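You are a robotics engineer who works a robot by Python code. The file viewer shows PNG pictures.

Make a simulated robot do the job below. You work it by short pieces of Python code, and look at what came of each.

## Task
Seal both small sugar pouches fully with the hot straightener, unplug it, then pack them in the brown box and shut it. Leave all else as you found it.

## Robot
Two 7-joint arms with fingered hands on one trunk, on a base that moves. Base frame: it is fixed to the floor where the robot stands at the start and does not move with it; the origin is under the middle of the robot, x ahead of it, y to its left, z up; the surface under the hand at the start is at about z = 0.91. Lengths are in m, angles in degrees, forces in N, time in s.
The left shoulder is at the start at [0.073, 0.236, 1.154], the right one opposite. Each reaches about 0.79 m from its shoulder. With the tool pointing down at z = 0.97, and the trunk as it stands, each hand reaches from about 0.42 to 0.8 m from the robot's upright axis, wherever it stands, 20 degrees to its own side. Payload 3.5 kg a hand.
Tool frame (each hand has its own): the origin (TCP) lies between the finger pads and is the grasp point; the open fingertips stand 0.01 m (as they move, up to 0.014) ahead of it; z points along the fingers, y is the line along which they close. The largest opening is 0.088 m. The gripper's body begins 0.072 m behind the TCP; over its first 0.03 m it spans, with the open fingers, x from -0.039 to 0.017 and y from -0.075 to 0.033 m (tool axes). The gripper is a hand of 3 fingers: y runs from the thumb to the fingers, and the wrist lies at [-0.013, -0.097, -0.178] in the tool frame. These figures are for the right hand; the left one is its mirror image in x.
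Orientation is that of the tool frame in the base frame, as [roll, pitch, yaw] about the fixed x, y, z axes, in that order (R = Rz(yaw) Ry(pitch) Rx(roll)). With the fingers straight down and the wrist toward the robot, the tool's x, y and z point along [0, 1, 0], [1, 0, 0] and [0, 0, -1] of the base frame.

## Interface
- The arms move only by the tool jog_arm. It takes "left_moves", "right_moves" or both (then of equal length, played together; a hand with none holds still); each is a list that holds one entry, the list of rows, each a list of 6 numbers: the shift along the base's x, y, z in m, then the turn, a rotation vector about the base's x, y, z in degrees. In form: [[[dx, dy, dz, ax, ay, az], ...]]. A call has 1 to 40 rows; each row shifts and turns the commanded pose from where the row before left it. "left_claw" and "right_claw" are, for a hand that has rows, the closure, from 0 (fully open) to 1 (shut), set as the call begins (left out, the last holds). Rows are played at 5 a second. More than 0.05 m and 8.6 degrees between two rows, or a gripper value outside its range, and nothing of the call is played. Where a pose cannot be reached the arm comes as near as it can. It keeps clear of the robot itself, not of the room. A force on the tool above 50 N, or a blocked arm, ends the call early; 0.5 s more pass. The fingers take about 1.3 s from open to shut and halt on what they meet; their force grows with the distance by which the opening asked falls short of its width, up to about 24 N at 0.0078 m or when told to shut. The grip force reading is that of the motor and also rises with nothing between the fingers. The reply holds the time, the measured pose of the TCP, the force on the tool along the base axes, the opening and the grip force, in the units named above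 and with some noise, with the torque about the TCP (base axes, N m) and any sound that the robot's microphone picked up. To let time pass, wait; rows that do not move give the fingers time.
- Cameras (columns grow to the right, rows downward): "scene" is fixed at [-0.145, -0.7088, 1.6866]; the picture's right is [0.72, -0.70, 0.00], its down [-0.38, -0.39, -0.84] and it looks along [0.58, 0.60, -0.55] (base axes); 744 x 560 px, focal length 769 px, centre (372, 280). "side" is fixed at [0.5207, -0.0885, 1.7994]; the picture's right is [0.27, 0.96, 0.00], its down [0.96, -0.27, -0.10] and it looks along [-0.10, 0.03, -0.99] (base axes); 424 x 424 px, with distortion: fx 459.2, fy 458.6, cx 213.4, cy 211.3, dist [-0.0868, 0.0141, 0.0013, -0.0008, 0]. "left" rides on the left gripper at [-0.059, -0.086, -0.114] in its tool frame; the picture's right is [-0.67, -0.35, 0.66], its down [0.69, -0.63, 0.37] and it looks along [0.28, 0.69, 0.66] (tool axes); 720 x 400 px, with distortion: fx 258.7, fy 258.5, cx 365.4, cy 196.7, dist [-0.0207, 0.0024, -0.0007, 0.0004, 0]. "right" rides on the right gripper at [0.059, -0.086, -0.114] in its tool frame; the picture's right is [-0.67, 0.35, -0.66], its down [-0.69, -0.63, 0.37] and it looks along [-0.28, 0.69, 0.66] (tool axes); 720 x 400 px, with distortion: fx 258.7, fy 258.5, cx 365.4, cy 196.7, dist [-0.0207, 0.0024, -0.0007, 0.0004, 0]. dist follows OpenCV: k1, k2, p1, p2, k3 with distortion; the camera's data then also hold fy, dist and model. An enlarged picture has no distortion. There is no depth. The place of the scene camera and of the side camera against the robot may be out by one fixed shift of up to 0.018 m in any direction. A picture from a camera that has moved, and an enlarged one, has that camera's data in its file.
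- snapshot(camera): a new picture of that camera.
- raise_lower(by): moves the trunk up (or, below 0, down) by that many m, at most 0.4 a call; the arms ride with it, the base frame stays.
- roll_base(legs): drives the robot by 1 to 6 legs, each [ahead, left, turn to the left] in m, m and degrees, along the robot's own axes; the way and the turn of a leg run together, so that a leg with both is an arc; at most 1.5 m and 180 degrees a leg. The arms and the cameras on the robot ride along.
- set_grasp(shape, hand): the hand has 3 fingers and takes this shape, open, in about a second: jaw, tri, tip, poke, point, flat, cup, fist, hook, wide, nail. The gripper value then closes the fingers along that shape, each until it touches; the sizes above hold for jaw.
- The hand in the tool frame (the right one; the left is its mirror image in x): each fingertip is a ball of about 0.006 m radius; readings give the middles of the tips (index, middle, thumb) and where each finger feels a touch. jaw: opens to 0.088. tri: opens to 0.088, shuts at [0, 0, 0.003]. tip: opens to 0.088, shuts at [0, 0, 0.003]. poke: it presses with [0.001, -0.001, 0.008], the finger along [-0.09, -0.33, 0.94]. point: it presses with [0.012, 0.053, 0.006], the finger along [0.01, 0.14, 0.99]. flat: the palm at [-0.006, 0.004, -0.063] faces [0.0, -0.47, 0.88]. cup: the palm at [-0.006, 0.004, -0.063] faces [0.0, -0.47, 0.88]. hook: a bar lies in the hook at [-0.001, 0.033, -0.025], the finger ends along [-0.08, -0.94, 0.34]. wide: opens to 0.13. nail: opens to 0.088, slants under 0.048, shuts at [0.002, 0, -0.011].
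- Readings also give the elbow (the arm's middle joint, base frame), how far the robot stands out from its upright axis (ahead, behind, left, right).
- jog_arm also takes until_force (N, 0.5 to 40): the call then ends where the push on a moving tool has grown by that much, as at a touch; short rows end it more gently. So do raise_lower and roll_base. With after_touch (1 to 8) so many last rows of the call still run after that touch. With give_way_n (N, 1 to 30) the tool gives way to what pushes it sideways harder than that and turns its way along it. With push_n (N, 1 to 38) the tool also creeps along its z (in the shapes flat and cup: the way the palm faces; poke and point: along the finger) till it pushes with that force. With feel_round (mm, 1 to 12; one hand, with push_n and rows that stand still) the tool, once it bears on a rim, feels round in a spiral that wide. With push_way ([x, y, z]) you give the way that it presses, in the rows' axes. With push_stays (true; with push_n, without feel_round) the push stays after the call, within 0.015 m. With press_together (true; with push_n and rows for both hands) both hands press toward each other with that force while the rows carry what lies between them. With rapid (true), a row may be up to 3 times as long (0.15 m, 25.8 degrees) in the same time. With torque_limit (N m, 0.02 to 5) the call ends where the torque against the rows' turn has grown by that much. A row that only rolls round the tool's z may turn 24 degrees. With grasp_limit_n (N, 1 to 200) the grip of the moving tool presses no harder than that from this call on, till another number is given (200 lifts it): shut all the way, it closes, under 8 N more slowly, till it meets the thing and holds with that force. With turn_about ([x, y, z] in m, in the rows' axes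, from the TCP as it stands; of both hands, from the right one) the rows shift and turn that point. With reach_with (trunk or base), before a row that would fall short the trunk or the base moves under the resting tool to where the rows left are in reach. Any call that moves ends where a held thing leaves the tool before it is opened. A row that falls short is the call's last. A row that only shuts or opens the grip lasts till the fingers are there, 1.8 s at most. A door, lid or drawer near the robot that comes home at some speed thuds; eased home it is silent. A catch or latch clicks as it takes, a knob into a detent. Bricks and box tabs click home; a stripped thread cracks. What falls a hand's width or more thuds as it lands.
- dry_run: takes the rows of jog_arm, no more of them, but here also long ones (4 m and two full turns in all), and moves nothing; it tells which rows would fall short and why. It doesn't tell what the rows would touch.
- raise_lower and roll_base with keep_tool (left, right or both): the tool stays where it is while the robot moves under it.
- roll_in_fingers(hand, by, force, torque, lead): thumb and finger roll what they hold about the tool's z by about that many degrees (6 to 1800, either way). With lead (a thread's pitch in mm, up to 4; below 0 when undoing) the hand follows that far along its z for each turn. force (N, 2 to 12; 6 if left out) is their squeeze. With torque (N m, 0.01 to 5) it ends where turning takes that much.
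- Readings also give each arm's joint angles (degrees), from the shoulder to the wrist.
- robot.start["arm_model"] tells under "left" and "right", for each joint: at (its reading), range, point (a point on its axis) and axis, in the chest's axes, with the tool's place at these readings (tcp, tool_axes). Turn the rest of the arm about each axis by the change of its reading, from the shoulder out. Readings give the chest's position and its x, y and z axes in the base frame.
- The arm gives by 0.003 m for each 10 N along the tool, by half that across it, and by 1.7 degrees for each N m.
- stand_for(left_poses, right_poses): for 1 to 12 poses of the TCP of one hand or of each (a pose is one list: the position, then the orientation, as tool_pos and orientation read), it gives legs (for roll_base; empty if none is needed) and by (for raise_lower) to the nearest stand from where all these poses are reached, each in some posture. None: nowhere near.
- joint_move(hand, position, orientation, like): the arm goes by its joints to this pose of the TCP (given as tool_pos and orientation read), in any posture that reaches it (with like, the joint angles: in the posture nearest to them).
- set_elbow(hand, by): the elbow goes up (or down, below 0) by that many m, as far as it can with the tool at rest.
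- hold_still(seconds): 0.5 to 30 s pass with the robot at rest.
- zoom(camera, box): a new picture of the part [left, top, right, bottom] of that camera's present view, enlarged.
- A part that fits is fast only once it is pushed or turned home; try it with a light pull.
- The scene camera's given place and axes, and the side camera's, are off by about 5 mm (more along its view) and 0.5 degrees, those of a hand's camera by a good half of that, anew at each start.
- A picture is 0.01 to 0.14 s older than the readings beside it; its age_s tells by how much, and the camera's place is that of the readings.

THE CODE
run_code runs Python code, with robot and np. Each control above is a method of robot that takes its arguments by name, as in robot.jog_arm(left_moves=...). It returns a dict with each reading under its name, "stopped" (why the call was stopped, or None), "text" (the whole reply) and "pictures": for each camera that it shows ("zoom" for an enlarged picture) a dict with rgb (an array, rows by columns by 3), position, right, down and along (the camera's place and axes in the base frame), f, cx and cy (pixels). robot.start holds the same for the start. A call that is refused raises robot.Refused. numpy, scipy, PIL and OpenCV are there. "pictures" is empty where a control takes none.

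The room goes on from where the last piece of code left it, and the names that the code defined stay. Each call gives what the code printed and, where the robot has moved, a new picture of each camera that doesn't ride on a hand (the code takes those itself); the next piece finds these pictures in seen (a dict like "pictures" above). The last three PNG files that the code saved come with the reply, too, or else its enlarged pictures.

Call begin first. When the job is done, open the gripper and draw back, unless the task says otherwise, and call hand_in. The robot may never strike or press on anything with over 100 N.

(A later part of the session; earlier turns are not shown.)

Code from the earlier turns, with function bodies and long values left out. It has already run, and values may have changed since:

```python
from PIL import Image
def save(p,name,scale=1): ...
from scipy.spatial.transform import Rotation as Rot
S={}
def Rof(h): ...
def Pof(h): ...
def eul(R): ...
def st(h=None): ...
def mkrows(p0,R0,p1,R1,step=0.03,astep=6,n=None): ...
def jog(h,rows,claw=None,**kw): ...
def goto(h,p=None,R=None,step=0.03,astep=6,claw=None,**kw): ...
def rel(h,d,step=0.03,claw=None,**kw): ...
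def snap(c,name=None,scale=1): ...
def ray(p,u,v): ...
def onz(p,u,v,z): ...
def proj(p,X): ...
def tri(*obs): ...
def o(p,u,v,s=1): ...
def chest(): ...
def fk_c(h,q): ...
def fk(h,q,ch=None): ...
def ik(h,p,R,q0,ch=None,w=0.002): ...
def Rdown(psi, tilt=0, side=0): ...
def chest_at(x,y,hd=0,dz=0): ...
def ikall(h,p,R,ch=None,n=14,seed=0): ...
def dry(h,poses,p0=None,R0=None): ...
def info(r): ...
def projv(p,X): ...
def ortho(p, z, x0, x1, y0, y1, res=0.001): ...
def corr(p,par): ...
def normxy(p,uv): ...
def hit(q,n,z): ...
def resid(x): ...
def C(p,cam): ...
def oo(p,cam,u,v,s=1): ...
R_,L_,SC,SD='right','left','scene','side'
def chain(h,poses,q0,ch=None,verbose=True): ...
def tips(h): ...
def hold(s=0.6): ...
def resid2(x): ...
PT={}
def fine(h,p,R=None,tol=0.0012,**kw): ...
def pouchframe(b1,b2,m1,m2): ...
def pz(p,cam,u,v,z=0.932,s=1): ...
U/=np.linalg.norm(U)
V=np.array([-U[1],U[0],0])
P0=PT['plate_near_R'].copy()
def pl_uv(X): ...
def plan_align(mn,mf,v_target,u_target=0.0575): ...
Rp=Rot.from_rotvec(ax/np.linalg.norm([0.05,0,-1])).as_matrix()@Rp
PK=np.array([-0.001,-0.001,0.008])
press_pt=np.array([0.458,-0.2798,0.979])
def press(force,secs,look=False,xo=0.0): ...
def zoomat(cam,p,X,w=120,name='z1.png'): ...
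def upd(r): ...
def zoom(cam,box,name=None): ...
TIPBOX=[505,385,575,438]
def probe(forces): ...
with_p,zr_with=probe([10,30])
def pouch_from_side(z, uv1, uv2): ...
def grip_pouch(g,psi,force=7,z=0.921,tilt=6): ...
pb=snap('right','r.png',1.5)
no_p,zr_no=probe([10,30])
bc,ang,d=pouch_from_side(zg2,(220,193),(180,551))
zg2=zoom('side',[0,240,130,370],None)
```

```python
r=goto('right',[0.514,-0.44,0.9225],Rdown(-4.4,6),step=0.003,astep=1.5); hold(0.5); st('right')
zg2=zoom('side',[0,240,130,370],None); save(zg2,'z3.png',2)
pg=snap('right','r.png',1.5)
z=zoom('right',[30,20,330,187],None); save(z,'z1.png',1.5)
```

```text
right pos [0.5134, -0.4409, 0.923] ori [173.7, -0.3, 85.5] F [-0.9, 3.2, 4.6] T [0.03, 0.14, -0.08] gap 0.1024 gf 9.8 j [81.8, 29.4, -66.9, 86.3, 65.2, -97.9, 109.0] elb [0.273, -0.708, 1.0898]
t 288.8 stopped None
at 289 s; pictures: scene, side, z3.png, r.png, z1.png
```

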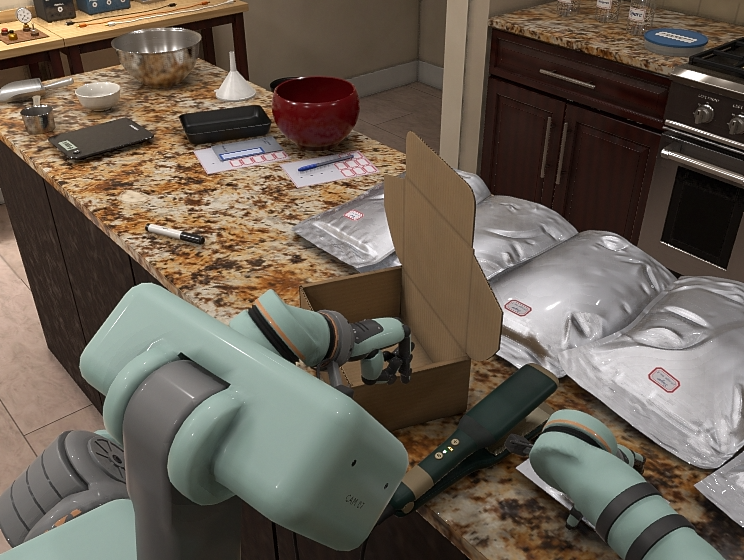

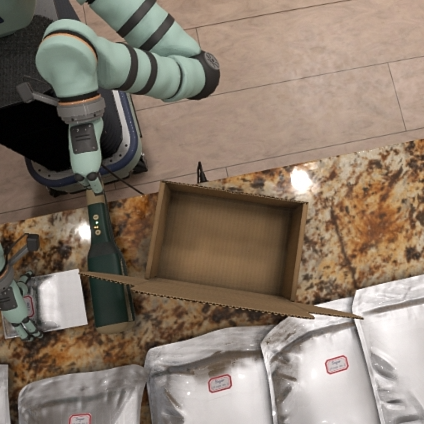

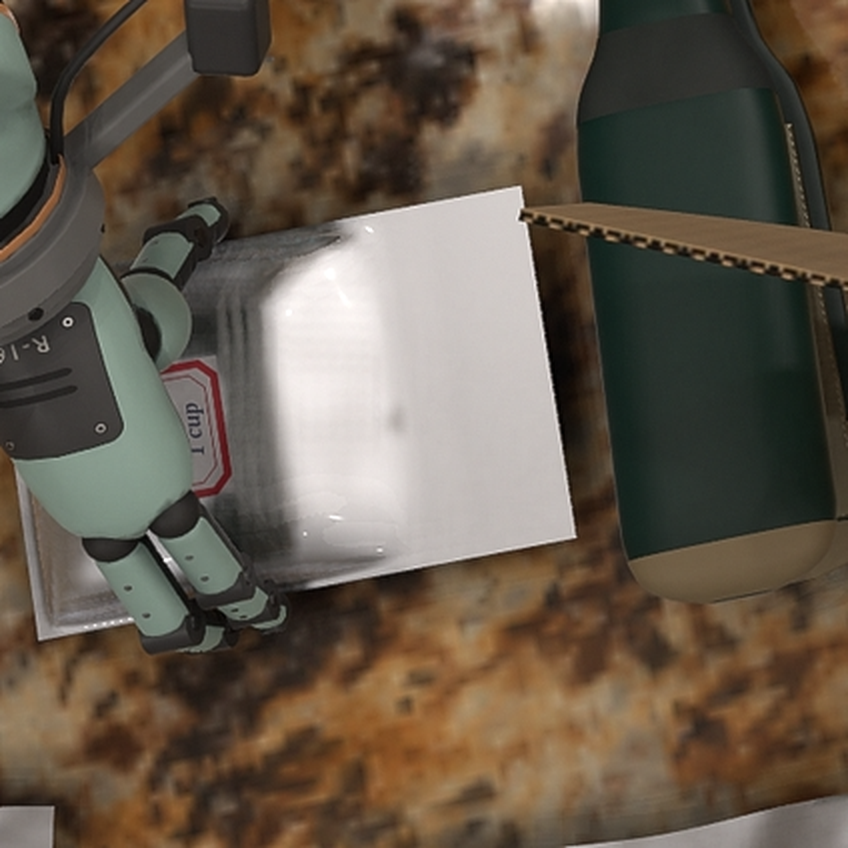

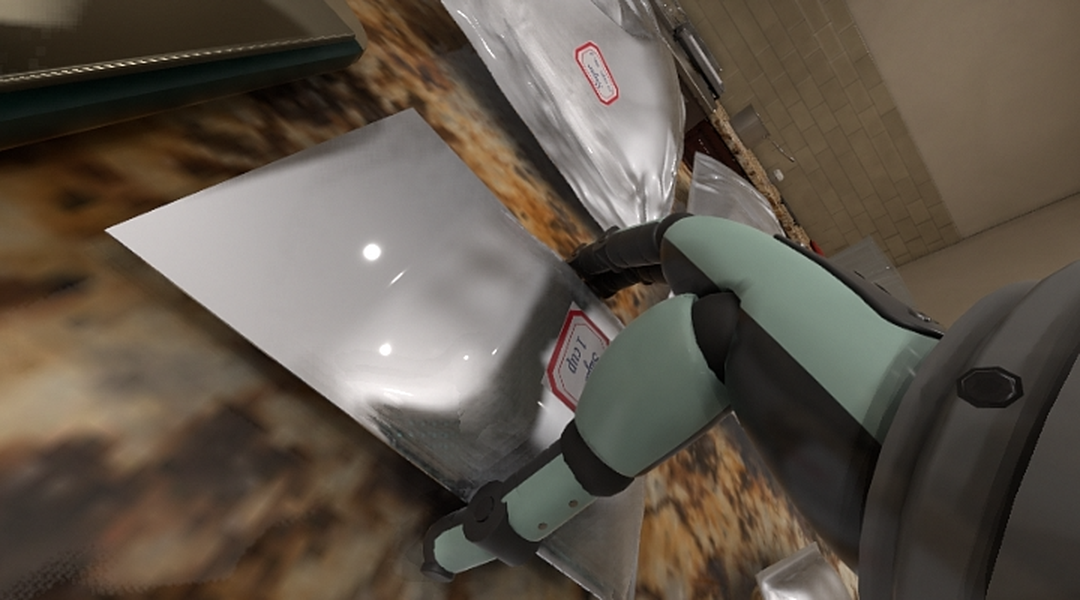

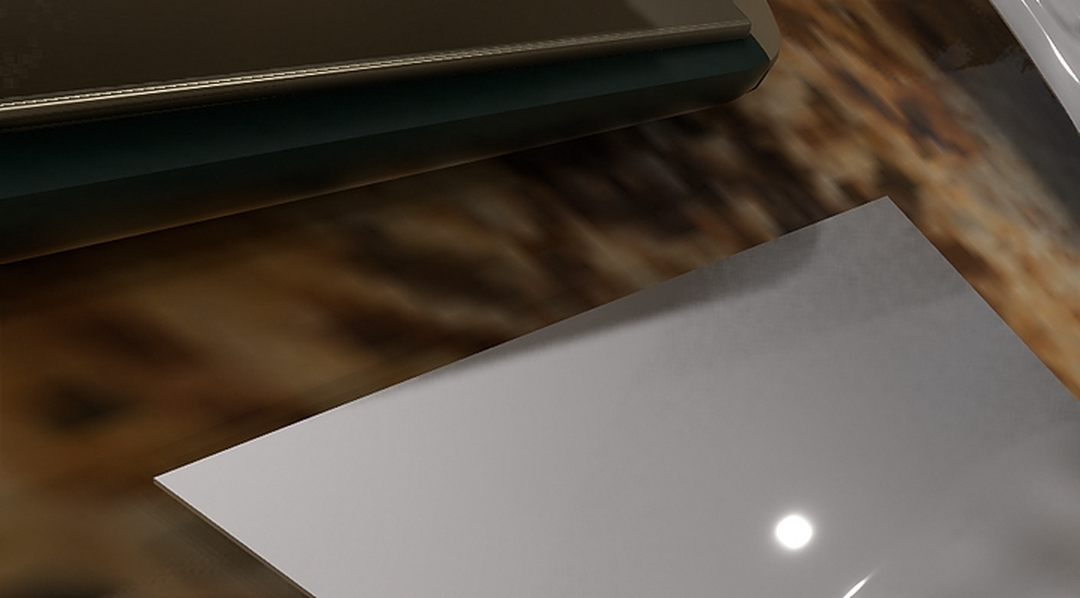

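```python
mn,e1=tri(oo(pg,R_,104,229,1.5),oo(zg2,SD,522,185,2)); mf,e2=tri(oo(pg,R_,412,108,1.5),oo(zg2,SD,576,539,2))
print(pl_uv(mn),e1,pl_uv(mf),e2)
pt,Rt=plan_align(mn,mf,-0.015,0.057); pt[2]=0.922
r=goto('right',pt,Rt,step=0.002,astep=1.0); hold(0.5); st('right')
zg2=zoom('side',[0,240,130,370],None); save(zg2,'z3.png',2)
pg=snap('right','r.png',1.5)
```

```text
[ 0.0015 -0.0329  0.9315] [0.0, 0.0] [ 0.107  -0.0342  0.9308] [0.0004, 0.0004]
right pos [0.5188, -0.4232, 0.9217] ori [173.8, -0.2, 86.1] F [-1.8, -2.7, 6.5] T [0.02, 0.17, 0.07] gap 0.1026 gf 10.0 j [82.9, 26.0, -67.0, 81.8, 64.4, -96.5, 107.2] elb [0.2757, -0.6901, 1.0935]
t 291.7 stopped None
at 292 s; pictures: scene, side, z3.png, r.png
```

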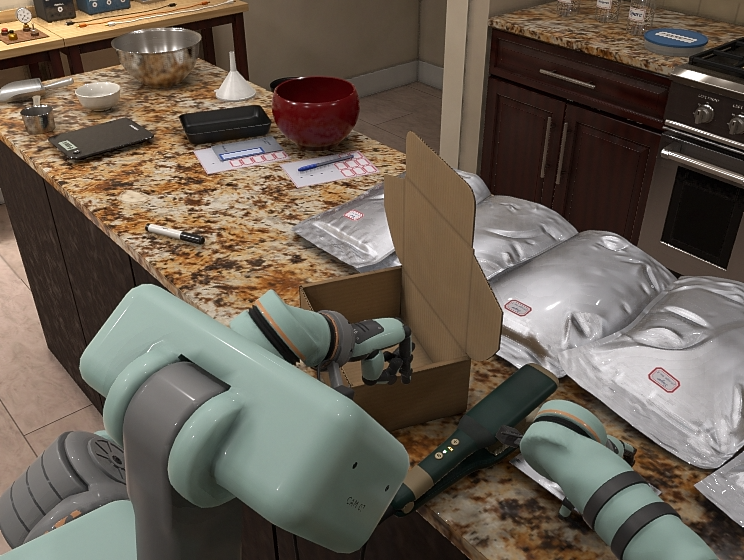

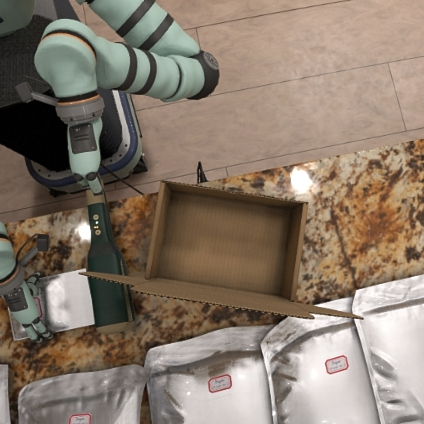

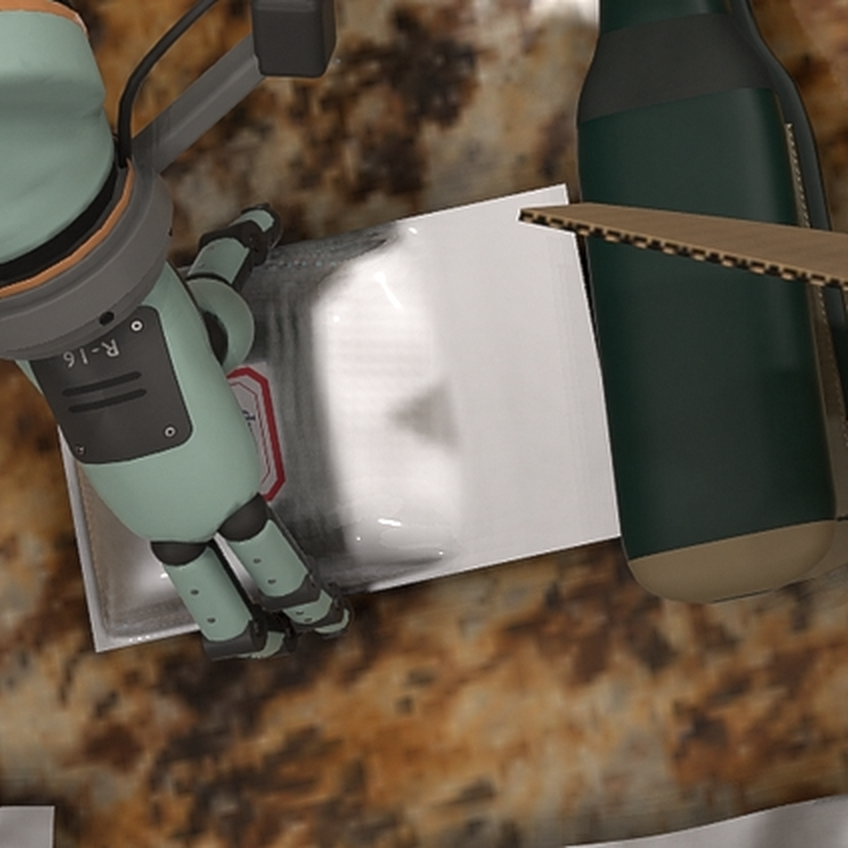

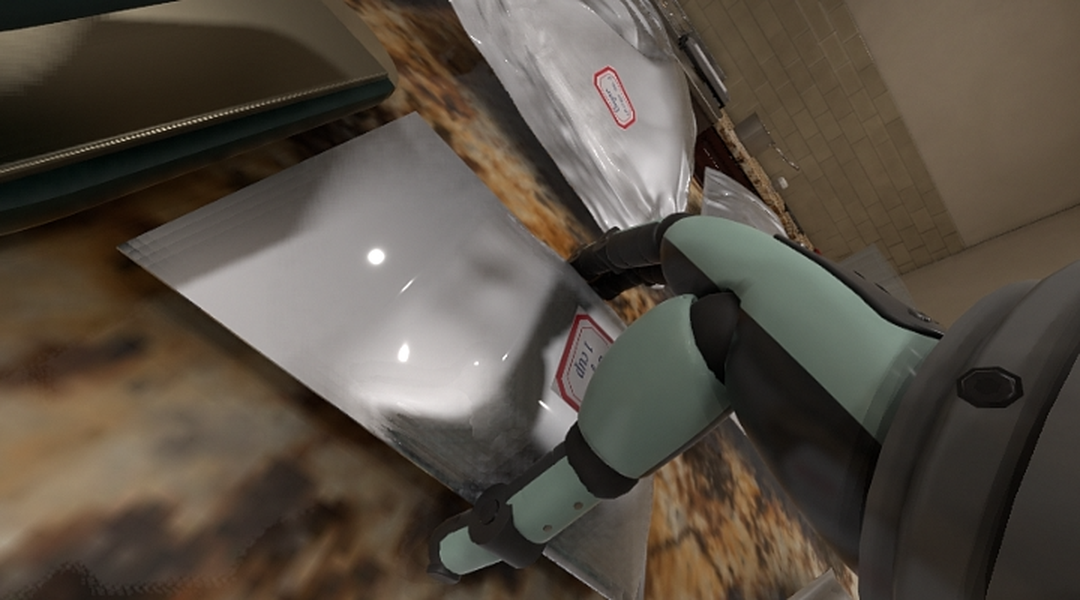

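```python
Rt=Rot.from_rotvec(U*5,degrees=True).as_matrix()@Rof('right')
r=goto('right',Pof('right')+V*0.008+[0,0,0.001],Rt,step=0.002,astep=1.2)
for i in range(4):
    r=rel('right',V*0.005,step=0.0017); hold(0.5); print(Pof('right'),S['right_mean force'])
pg=snap('right','r.png',1.5)
zg=zoom('scene',[460,360,660,510],'z1.png')
```

```text
[ 0.5198 -0.4123  0.9236] [0.14, -2.46, 4.54]
[ 0.5194 -0.4075  0.9231] [-0.96, -2.25, 4.89]
[ 0.5198 -0.3989  0.9232] [-0.64, -2.59, 5.68]
[ 0.5205 -0.3961  0.9238] [-0.06, -2.87, 3.97]
at 299 s; pictures: scene, side, r.png, z1.png
```

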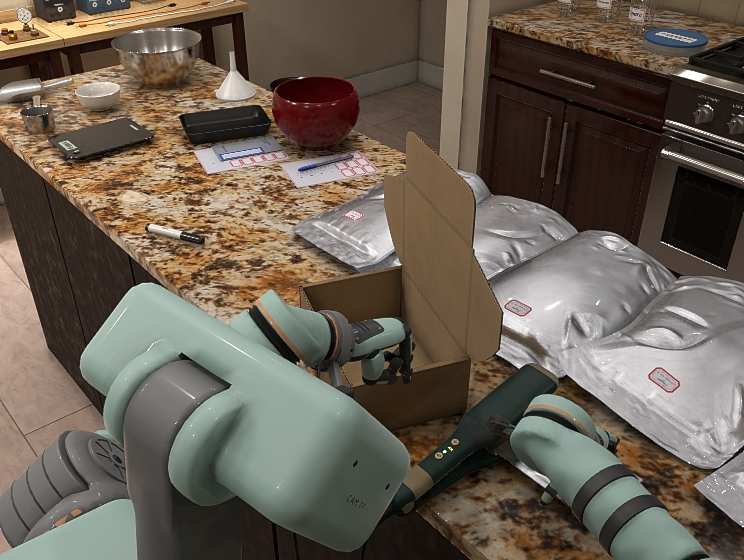

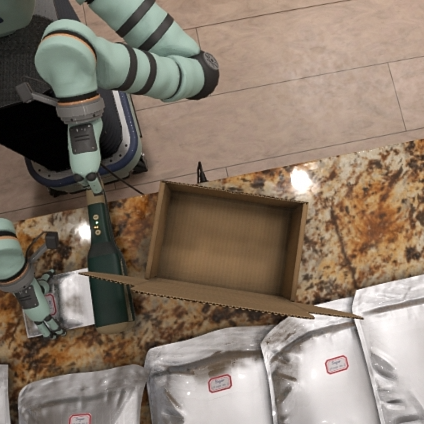

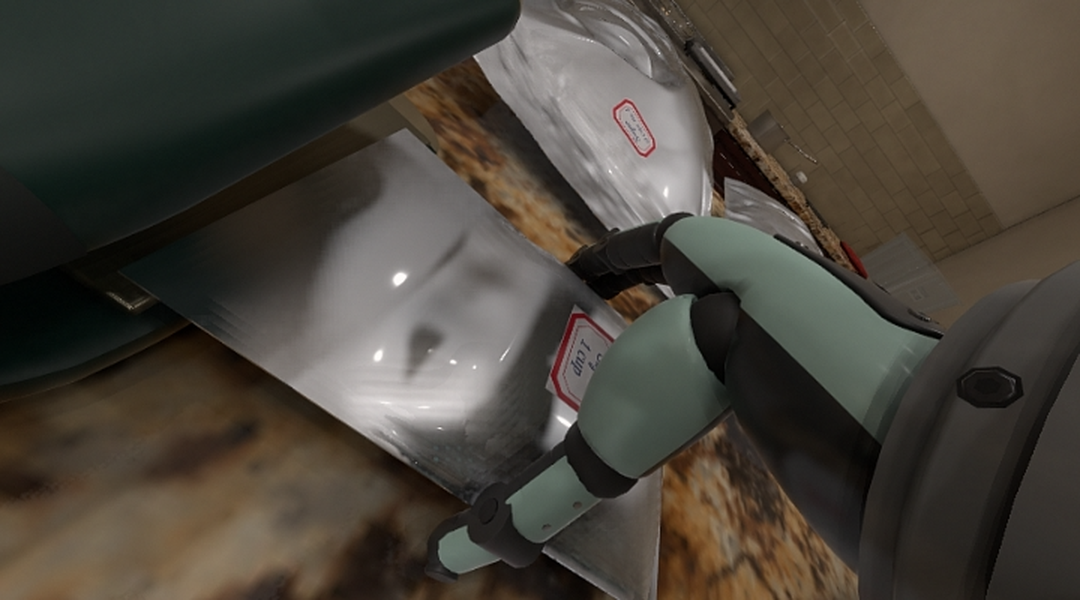

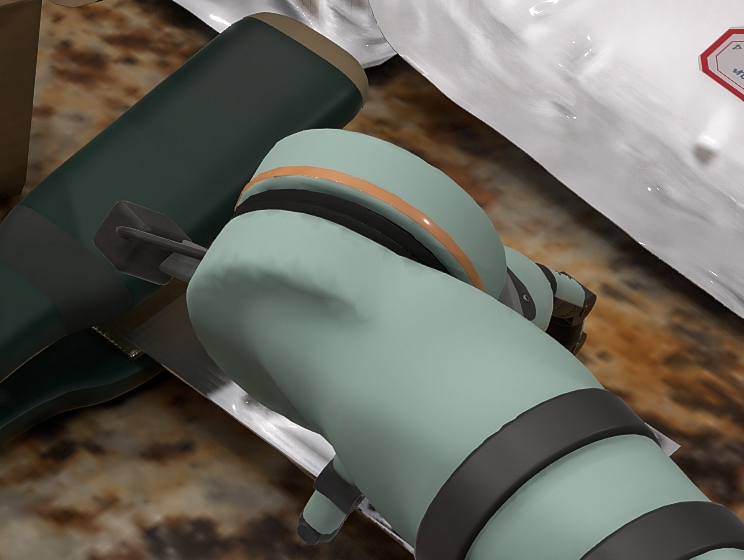

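```python
mn=pz(pg,R_,119,269,s=1.5); mf=pz(pg,R_,407,127,s=1.5); print(pl_uv(mn),pl_uv(mf),pl_uv(pz(pg,R_,131,309,0.931,s=1.5)))
pt,Rt=plan_align(mn,mf,0.0435,0.057); pt[2]=Pof('right')[2]; print(pt-Pof('right'))
r=goto('right',pt,Rt,step=0.002,astep=1.5); hold(0.6); st('right'); print(S['right_mean force'])
r=jog('right',[[0]*6]*6,claw=0.0)
r=rel('right',[0,-0.03,0.06],step=0.015)
r=goto('right',[0.54,-0.45,1.02],Rdown(40,8))
r=goto('right',[0.555,-0.43,0.995],Rdown(75,15))
pb=snap('right')
zbef=zoomat('right',pb,P0+U*0.0575+V*0.012,220,None); save(zbef,'z1.png',1.5)
zg2=zoom('side',[0,240,130,370],None); save(zg2,'z3.png',2)
```

```text
[0.003  0.0079 0.932 ] [0.1099 0.0101 0.932 ] [-0.0014  0.0003  0.931 ]
[0.0012 0.0344 0.    ]
right pos [0.5212, -0.362, 0.9213] ori [173.8, -5.3, 85.0] F [0.3, -3.4, 6.2] T [0.07, 0.12, 0.07] gap 0.1026 gf 10.0 j [85.3, 16.8, -66.8, 71.9, 61.8, -92.2, 109.2] elb [0.2806, -0.6412, 1.0894]
t 303.2 stopped None
[0.16, -2.88, 6.35]
at 312 s; pictures: scene, side, z1.png, z3.png
```

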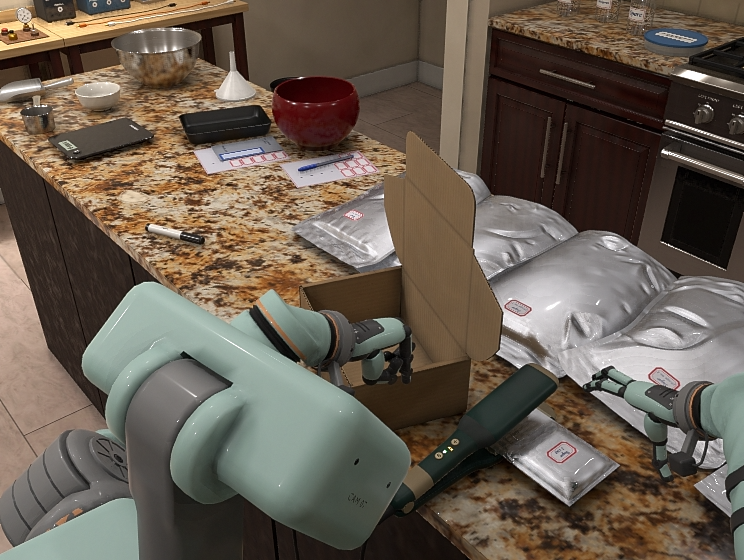

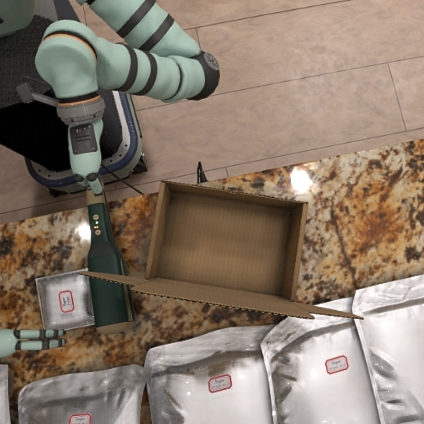

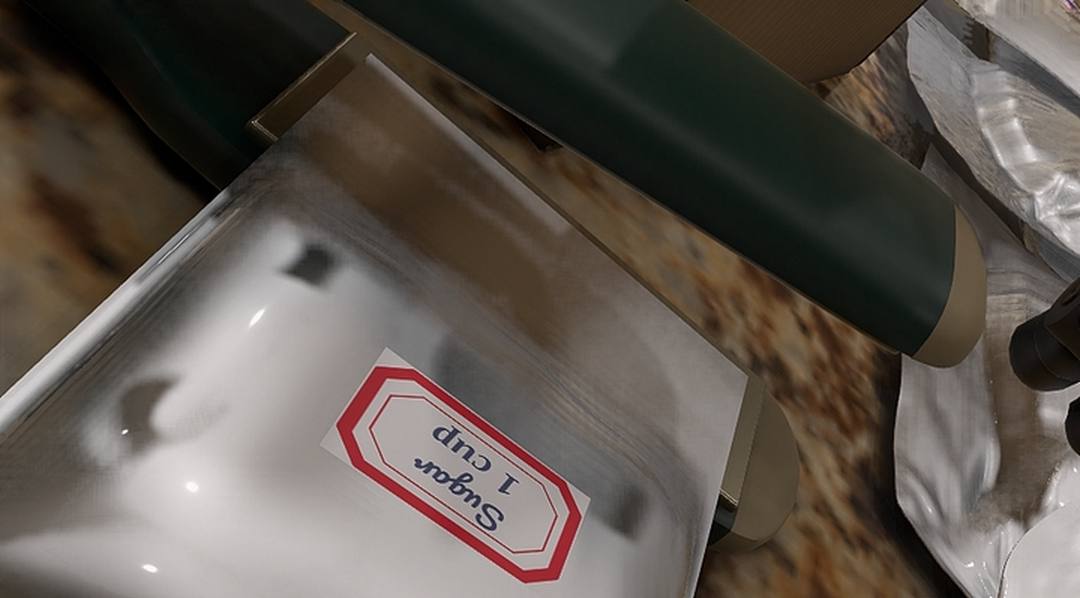

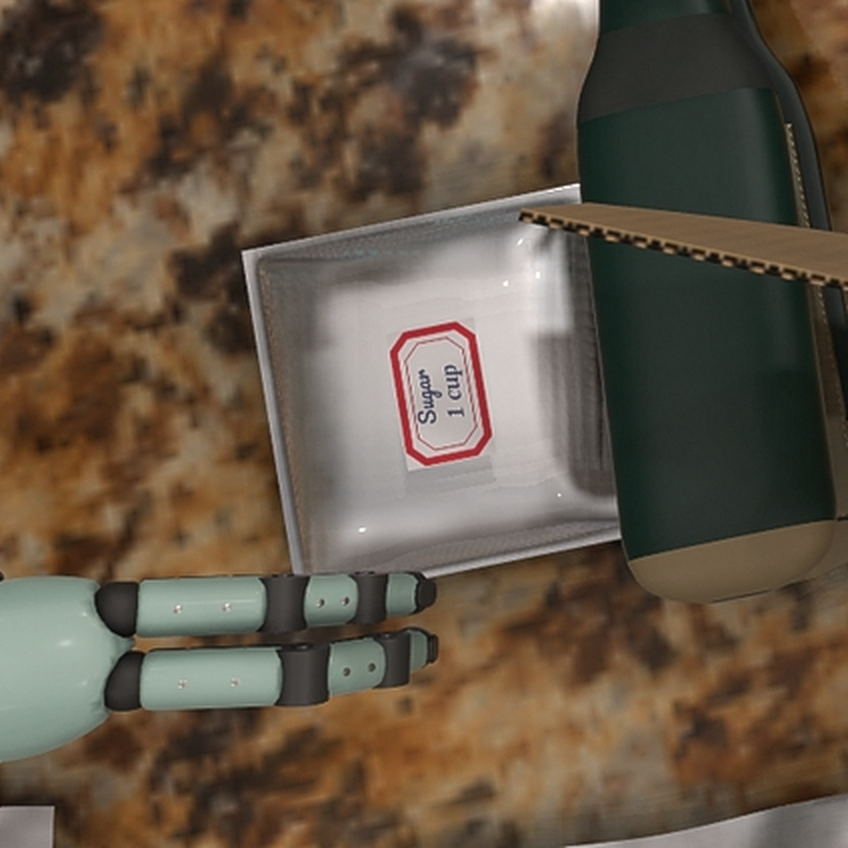

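```python
st('left')
r=upd(robot.set_elbow(hand='left',by=0.08)); st('left')
r=goto('left',press_pt-Rp@PK+[0,0,0.02],Rp); st('left')
zbef=zoomat('right',pb,P0+U*0.0575+V*0.012,220,None)
o_=press(30,5.3,look=False)
zaft=zoomat('right',pb,P0+U*0.0575+V*0.012,220,None)
Image.fromarray(np.vstack([zbef['rgb'],zaft['rgb']]).astype('uint8')).resize((1080,1200),Image.LANCZOS).save('cmp.png')
```

```text
left pos [0.3567, -0.2369, 1.0898] ori [157.9, 4.7, 85.6] F [0.3, 0.7, 0.2] T [-0.01, 0.05, 0.0] gap 0.0001 gf 0.0 j [47.9, 40.5, -4.1, 144.4, 92.4, -145.1, 104.6] elb [0.1803, -0.0319, 0.9888]
t 311.7 stopped None
>> 312.4 left hand out of reach, approached as far as the arm can: row 1
left pos [0.355, -0.2359, 1.09] ori [157.8, 4.7, 85.9] F [0.0, -0.6, -0.2] T [-0.03, 0.0, -0.01] gap 0.0001 gf 0.1 j [48.9, 49.0, -8.0, 144.5, 89.3, -134.8, 104.6] elb [0.172, 0.0018, 1.0207]
t 312.4 stopped None
left pos [0.4552, -0.2797, 1.0076] ori [157.8, 5.1, 85.6] F [0.1, -1.0, 0.1] T [0.02, 0.01, 0.01] gap 0.0001 gf 0.1 j [44.6, 35.0, -19.8, 124.2, 51.9, -106.8, 78.5] elb [0.1699, -0.0562, 0.955]
t 313.8 stopped None
>> 315.9 heard: click
pressed 1.9 [-0.9, 1.6, 31.4] [ 0.4681 -0.2797  0.9528]
left joints allow a turn about the tool's z of: [290.0, -80.0]
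held 5.2 [3.24, -0.02, 31.51] [ 0.4667 -0.2826  0.9578]

up 7.3 [ 0.4591 -0.2786  0.9967]
left joints allow a turn about the tool's z of: [300.0, -80.0]
at 323 s; pictures: scene, side, cmp.png
```

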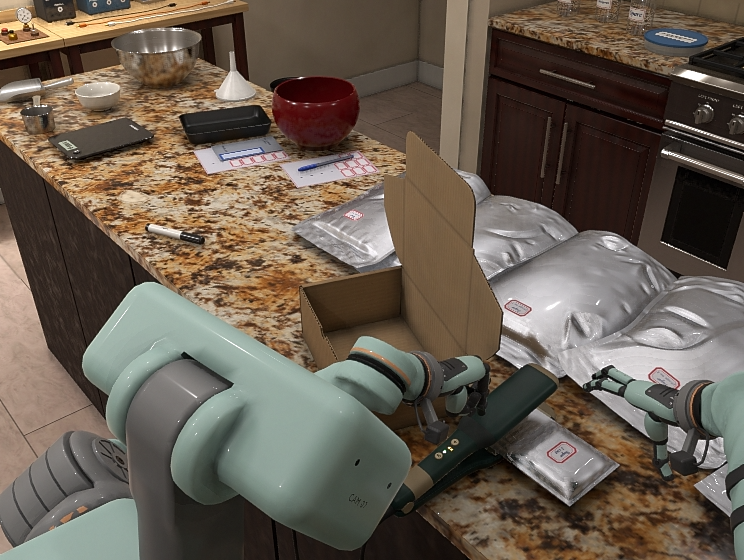

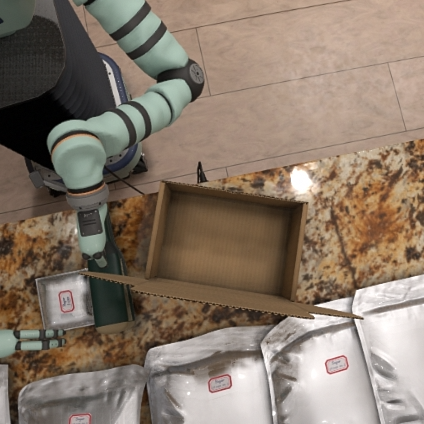

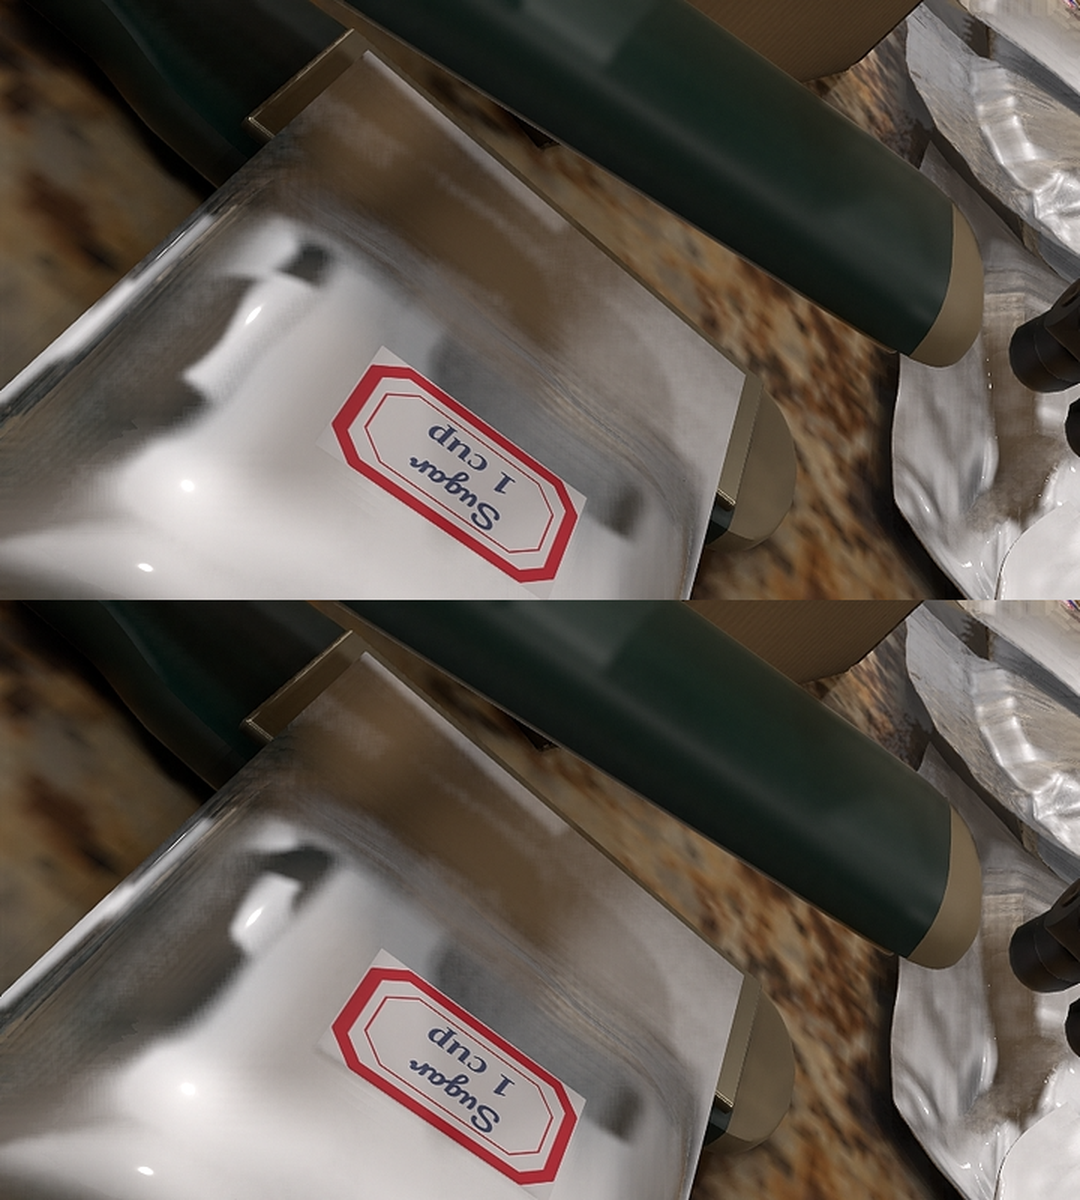

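```python
r=goto('left',[0.40,-0.20,1.12],Rdown(-4,10)); 
r=upd(robot.set_elbow(hand='left',by=0.12)); st('left')
r=goto('right',[0.54,-0.42,1.06],Rdown(80,15))
r=upd(robot.set_grasp(shape='poke',hand='right'))
fdr=np.array([-0.09,-0.33,0.94]); fdr/=np.linalg.norm(fdr)
Rpr=Rdown(86,24); a=Rpr@fdr; tg=np.array([0.04,0.05,-1]); tg/=np.linalg.norm(tg)
Rpr=Rot.from_rotvec(np.cross(a,tg)).as_matrix()@Rpr; print(Rpr@fdr)
ball=np.array([0.0008,0.0045,0.0039])
sp=P0+U*0.062+V*0.024; sp[2]=1.012
dry('right',[(sp-Rpr@ball+[0,0,0.02],Rpr),(sp-Rpr@ball+[0.009,0,-0.06],Rpr)])
r=goto('right',sp-Rpr@ball+[0,-0.03,0.02],Rpr); r=fine('right',sp-Rpr@ball,Rpr,step=0.01); st('right'); print(tips('right')[0],sp)
zg=zoom('scene',[440,300,680,480],'z1.png')
```

```text
left pos [0.4014, -0.2005, 1.1203] ori [169.8, -0.2, 86.2] F [-0.3, 0.8, 0.5] T [0.03, 0.03, -0.01] gap 0.0001 gf 0.0 j [79.5, 81.7, -41.8, 125.9, 98.6, -97.1, 90.0] elb [0.1367, 0.0605, 1.2027]
t 326.1 stopped None
[ 0.04    0.0499 -0.998 ]
3 right hand would fall short: row 2, 3 (row 2: the arm is stretched; short by 0.004 m and 0.0 degrees; the last pose is in reach with the trunk moved by -0.15 m; with reach_with the robot looks for a place from which the rows are in reach)
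right fingertips at the last pose, as now bent (base frame): [[0.539, -0.289, 0.949], [0.549, -0.311, 0.984], [0.532, -0.305, 0.981]]
right pos [0.5314, -0.2915, 1.0128] ori [158.0, -3.2, 175.7] F [-0.3, -0.1, 0.1] T [-0.01, -0.03, 0.04] gap 0.0 gf 0.1 j [96.3, 4.3, -37.8, 16.8, 129.8, -78.6, -44.0] elb [0.2734, -0.5673, 1.1416]
t 334.4 stopped None
[ 0.5297 -0.2909  1.0095] [ 0.5304 -0.2859  1.012 ]
at 334 s; pictures: scene, side, z1.png
```

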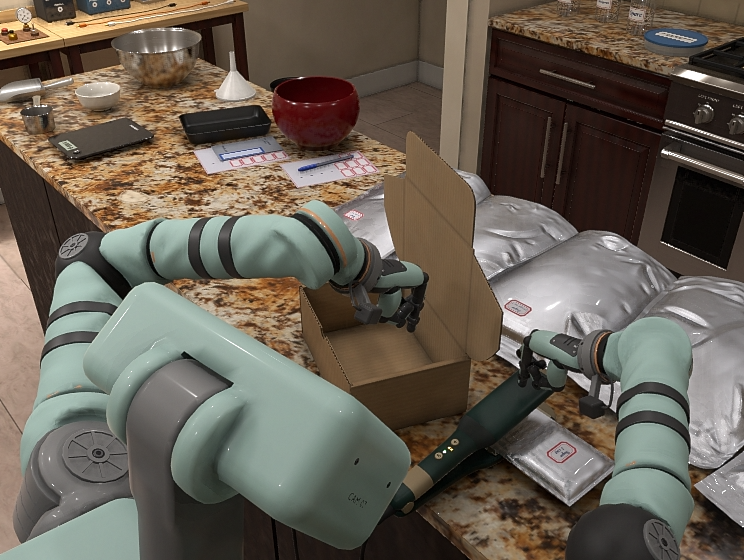

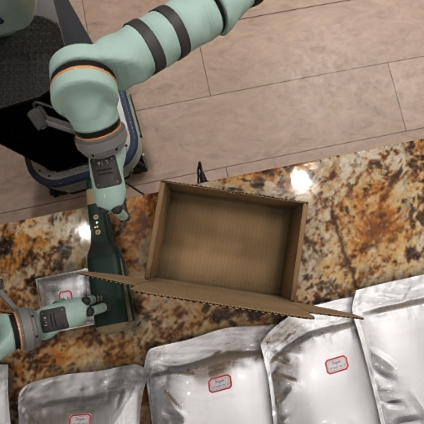

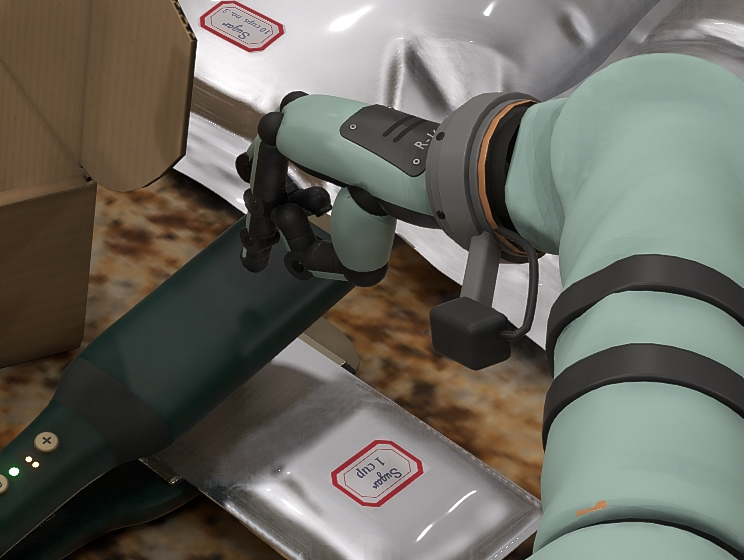

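```python
Rpr=Rot.from_euler('z',-22,degrees=True).as_matrix()@Rpr
r=goto('right',Pof('right'),Rpr,astep=4)
def press_r(force,secs):
    sp=P0+U*0.058+V*0.023; sp[2]=1.002
    for i in range(2): r=goto('right',Pof('right')+sp-tips('right')[0],Rpr,step=0.01); hold(0.5)
    print(tips('right')[0],sp)
    r=jog('right',[list(U*0.0011+[0,0,-0.005])+[0,0,0]]*8); print(tips('right')[0],S['right_wrist_force'])
    t0=S['clock']
    r=jog('right',[[0]*6]*int(secs*5),push_n=force,push_way=[0,0,-1]); print('pressed',round(S['clock']-t0,1),S['right_wrist_force'],S['right_mean force'],tips('right')[0],S.get('right_touch'))
    r=jog('right',[[0,0,0.014,0,0,0]]+[list(-U*0.002+[0,0,0.011])+[0,0,0]]*4+[[0,0,0.012,0,0,0]]); print('up',round(S['clock']-t0,1),tips('right')[0])
press_r(38,5.6)
zg=zoom('scene',[480,390,600,480],'z1.png')
```

```text
[ 0.5262 -0.2865  1.0022] [ 0.5264 -0.2866  1.002 ]
>> 340.9 heard: click
[ 0.5358 -0.2868  0.965 ] [0.0, 0.3, 2.3]
pressed 5.9 [0.4, 3.9, 37.8] [1.27, 0.18, 33.7] [ 0.5332 -0.2842  0.9528] [[0.0007, 0.0044, 0.0091], None, None]
up 8.2 [ 0.5275 -0.2867  1.0028]
at 349 s; pictures: scene, side, z1.png
```

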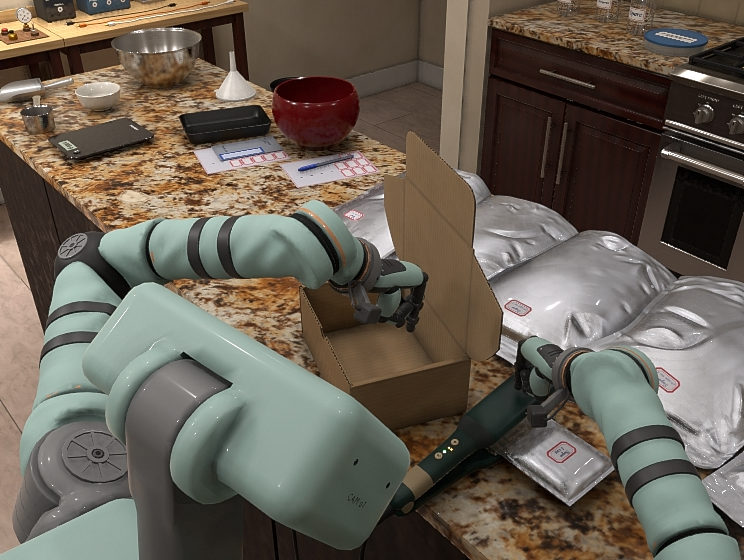

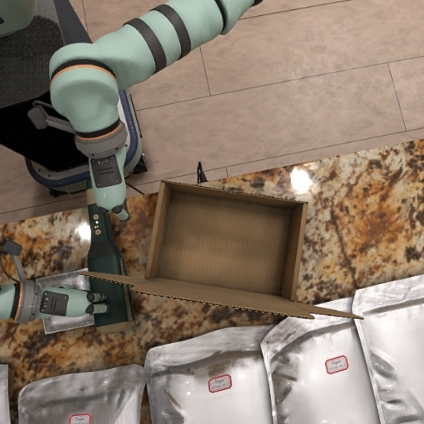

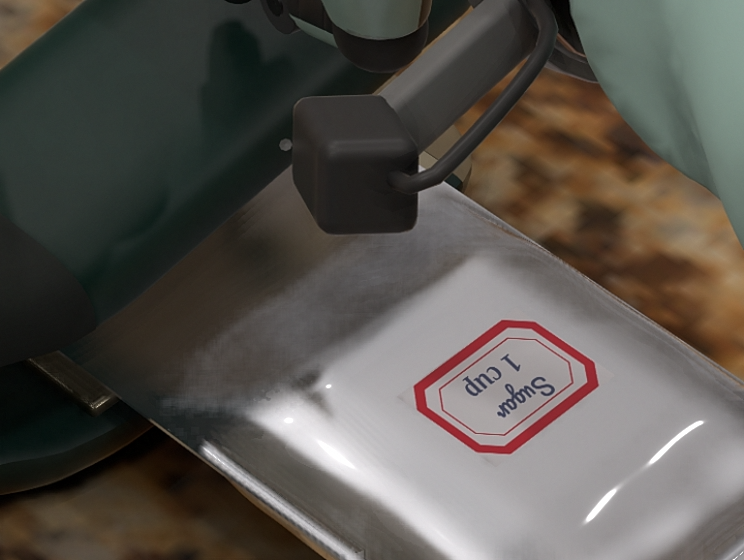

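```python
r=goto('right',[0.555,-0.43,1.0],Rdown(70,15))
pb=snap('right')
zbef=zoomat('right',pb,P0+U*0.0575+V*0.012,220,None); save(zbef,'z1.png',1.5)
```

```text
at 351 s; pictures: scene, side, z1.png
```

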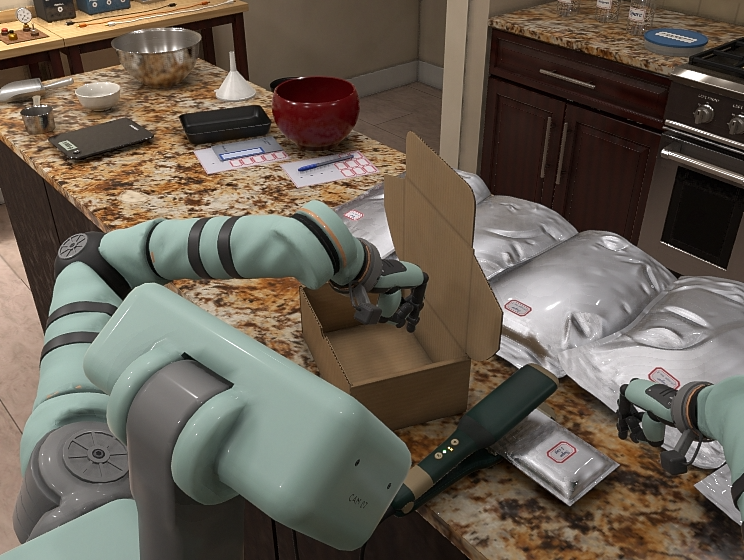

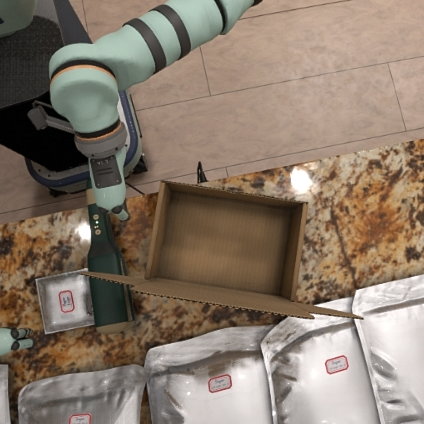

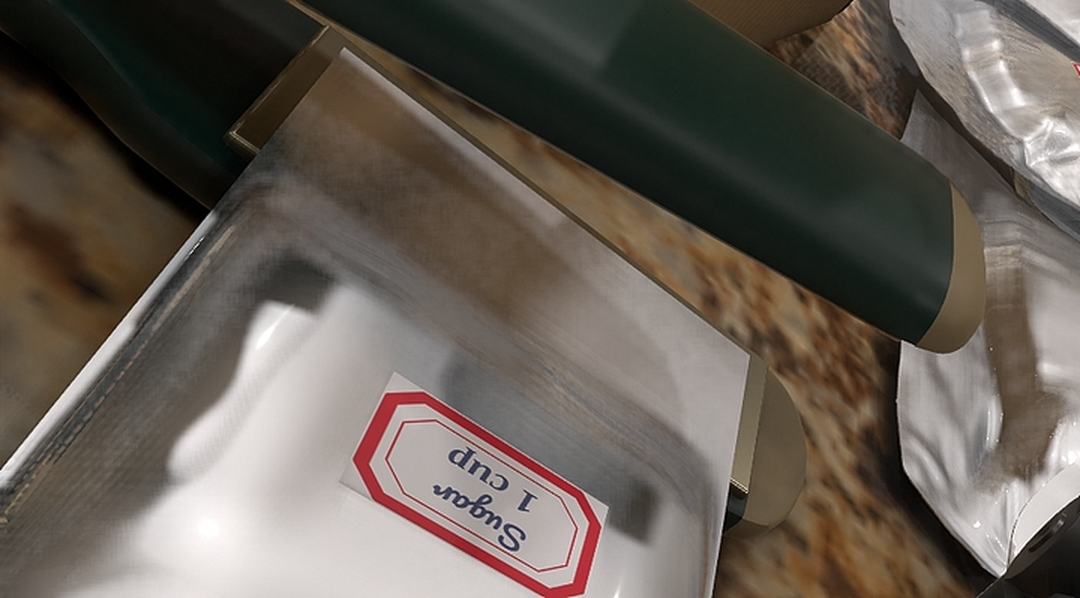

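```python
LED=[428,428,468,466]
def push_plus(force=6):
    sp=PT['plus']+[-0.0015,-0.0003,0.016]
    for i in range(2): r=goto('left',Pof('left')+sp-tips('left')[0],Rp,step=0.02); hold(0.5)
    print(tips('left')[0],sp)
    dd=np.array([0.15,-0.011,-0.99])*0.002
    r=jog('left',[list(dd)+[0,0,0]]*18+[list(-dd*5)+[0,0,0]]*3,until_force=force,after_touch=3); print(tips('left')[0],S['left_wrist_force'])
r=goto('left',[0.405,-0.275,1.03],Rp); st('left')
push_plus()
r=rel('left',[-0.01,0.0,0.05]); st('left')
z=zoom('scene',[410,400,490,470],'z1.png')
pl=snap('left','l.png',1.5)
```

```text
left pos [0.4039, -0.2747, 1.0308] ori [157.6, 4.7, 85.8] F [-1.0, 0.5, 0.1] T [0.0, 0.02, 0.01] gap 0.0001 gf 0.1 j [67.3, 67.7, -49.8, 137.1, 62.1, -97.4, 111.1] elb [0.1757, 0.0341, 1.1229]
t 351.9 stopped None
[ 0.4138 -0.2775  0.987 ] [ 0.4133 -0.2768  0.9873]
>> 359.5 heard: click, click
[ 0.4082 -0.2758  0.9877] [-0.2, -0.2, 1.1]
left pos [0.4002, -0.274, 1.0405] ori [157.6, 4.9, 85.6] F [0.0, -0.6, 0.6] T [-0.01, 0.0, 0.03] gap 0.0001 gf 0.0 j [67.1, 67.7, -47.2, 137.6, 64.8, -98.8, 110.6] elb [0.1784, 0.035, 1.1229]
t 360.3 stopped None
at 360 s; pictures: scene, side, z1.png, l.png
```

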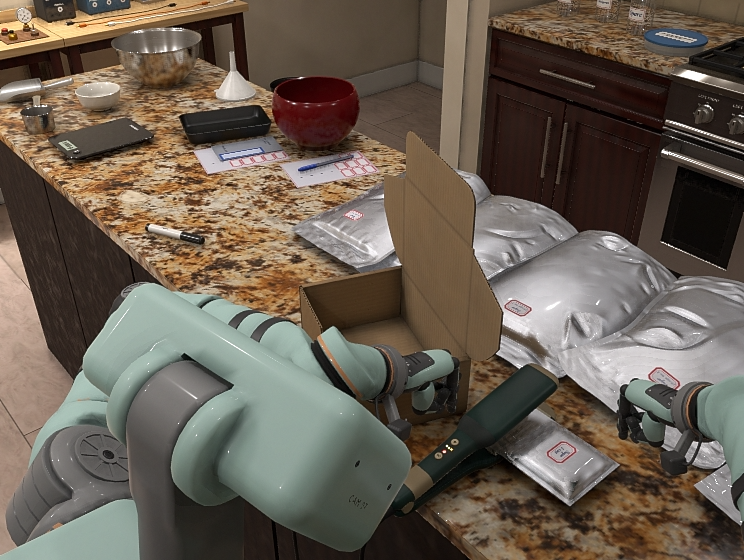

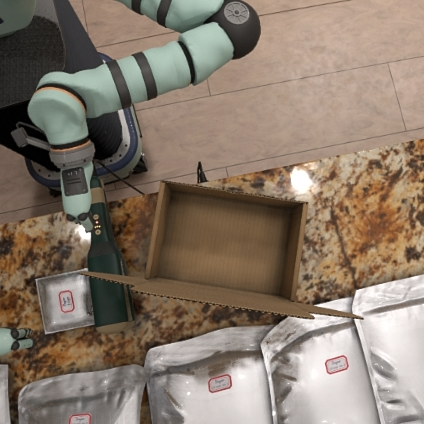

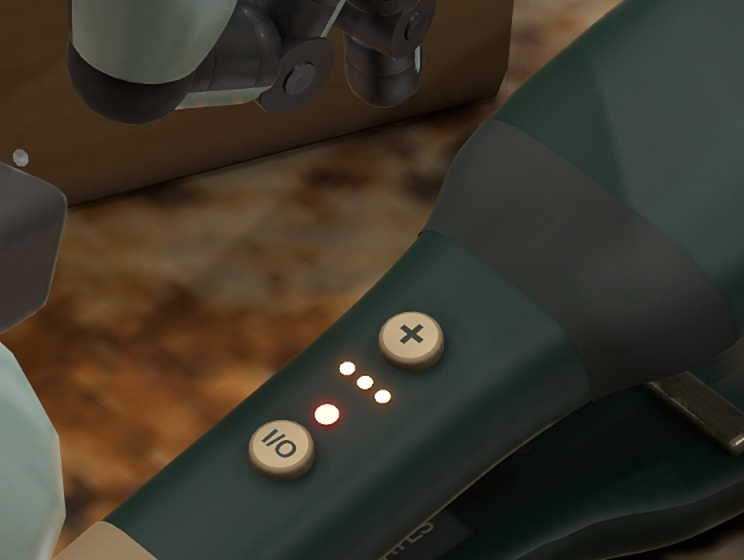

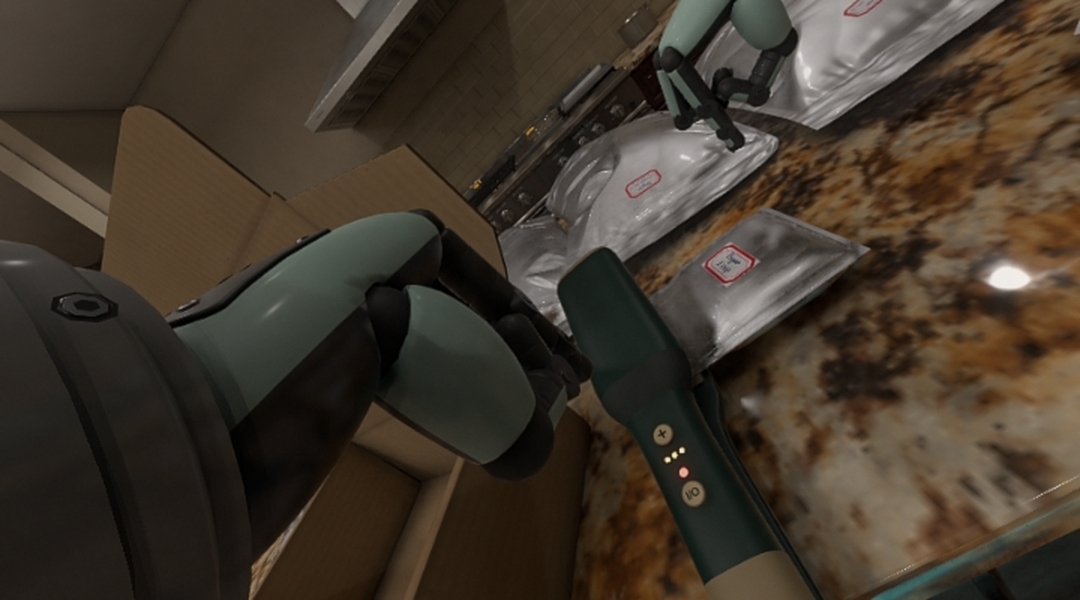

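```python
def ledcol():
    z=zoom('scene',LED); a=np.asarray(z['rgb']).astype(int)
    g=((a[...,1]-a[...,0]>45)&(a[...,1]>110)).sum(); r=((a[...,0]-a[...,1]>70)&(a[...,0]>120)&(a[...,1]-a[...,2]<20)).sum()
    return g,r,z
t0=S['clock']
for i in range(20):
    hold(3.0); g_,r_,z=ledcol(); print(round(S['clock']-t0),g_,r_)
    if g_>100: break
save(z,'z2.png')
if g_>100:
    hold(3.0)
    r=goto('left',press_pt-Rp@PK+[0,0,0.02],Rp)
    zbef=zoomat('right',pb,P0+U*0.0575+V*0.012,220,None)
    o_=press(30,4.3,look=False)
    zaft=zoomat('right',pb,P0+U*0.0575+V*0.012,220,None)
    Image.fromarray(np.vstack([zbef['rgb'],zaft['rgb']]).astype('uint8')).resize((1080,1200),Image.LANCZOS).save('cmp.png')
```

```text
3 306 0
>> 369.9 heard: click
pressed 2.1 [-0.8, 0.9, 29.1] [ 0.4689 -0.279   0.954 ]
left joints allow a turn about the tool's z of: [50.0, -60.0]
held 4.2 [0.74, 3.31, 30.46] [ 0.4697 -0.2809  0.9555]

up 5.6 [ 0.458  -0.2799  0.9974]
left joints allow a turn about the tool's z of: [300.0, -50.0]
at 375 s; pictures: scene, side, z2.png, cmp.png
```

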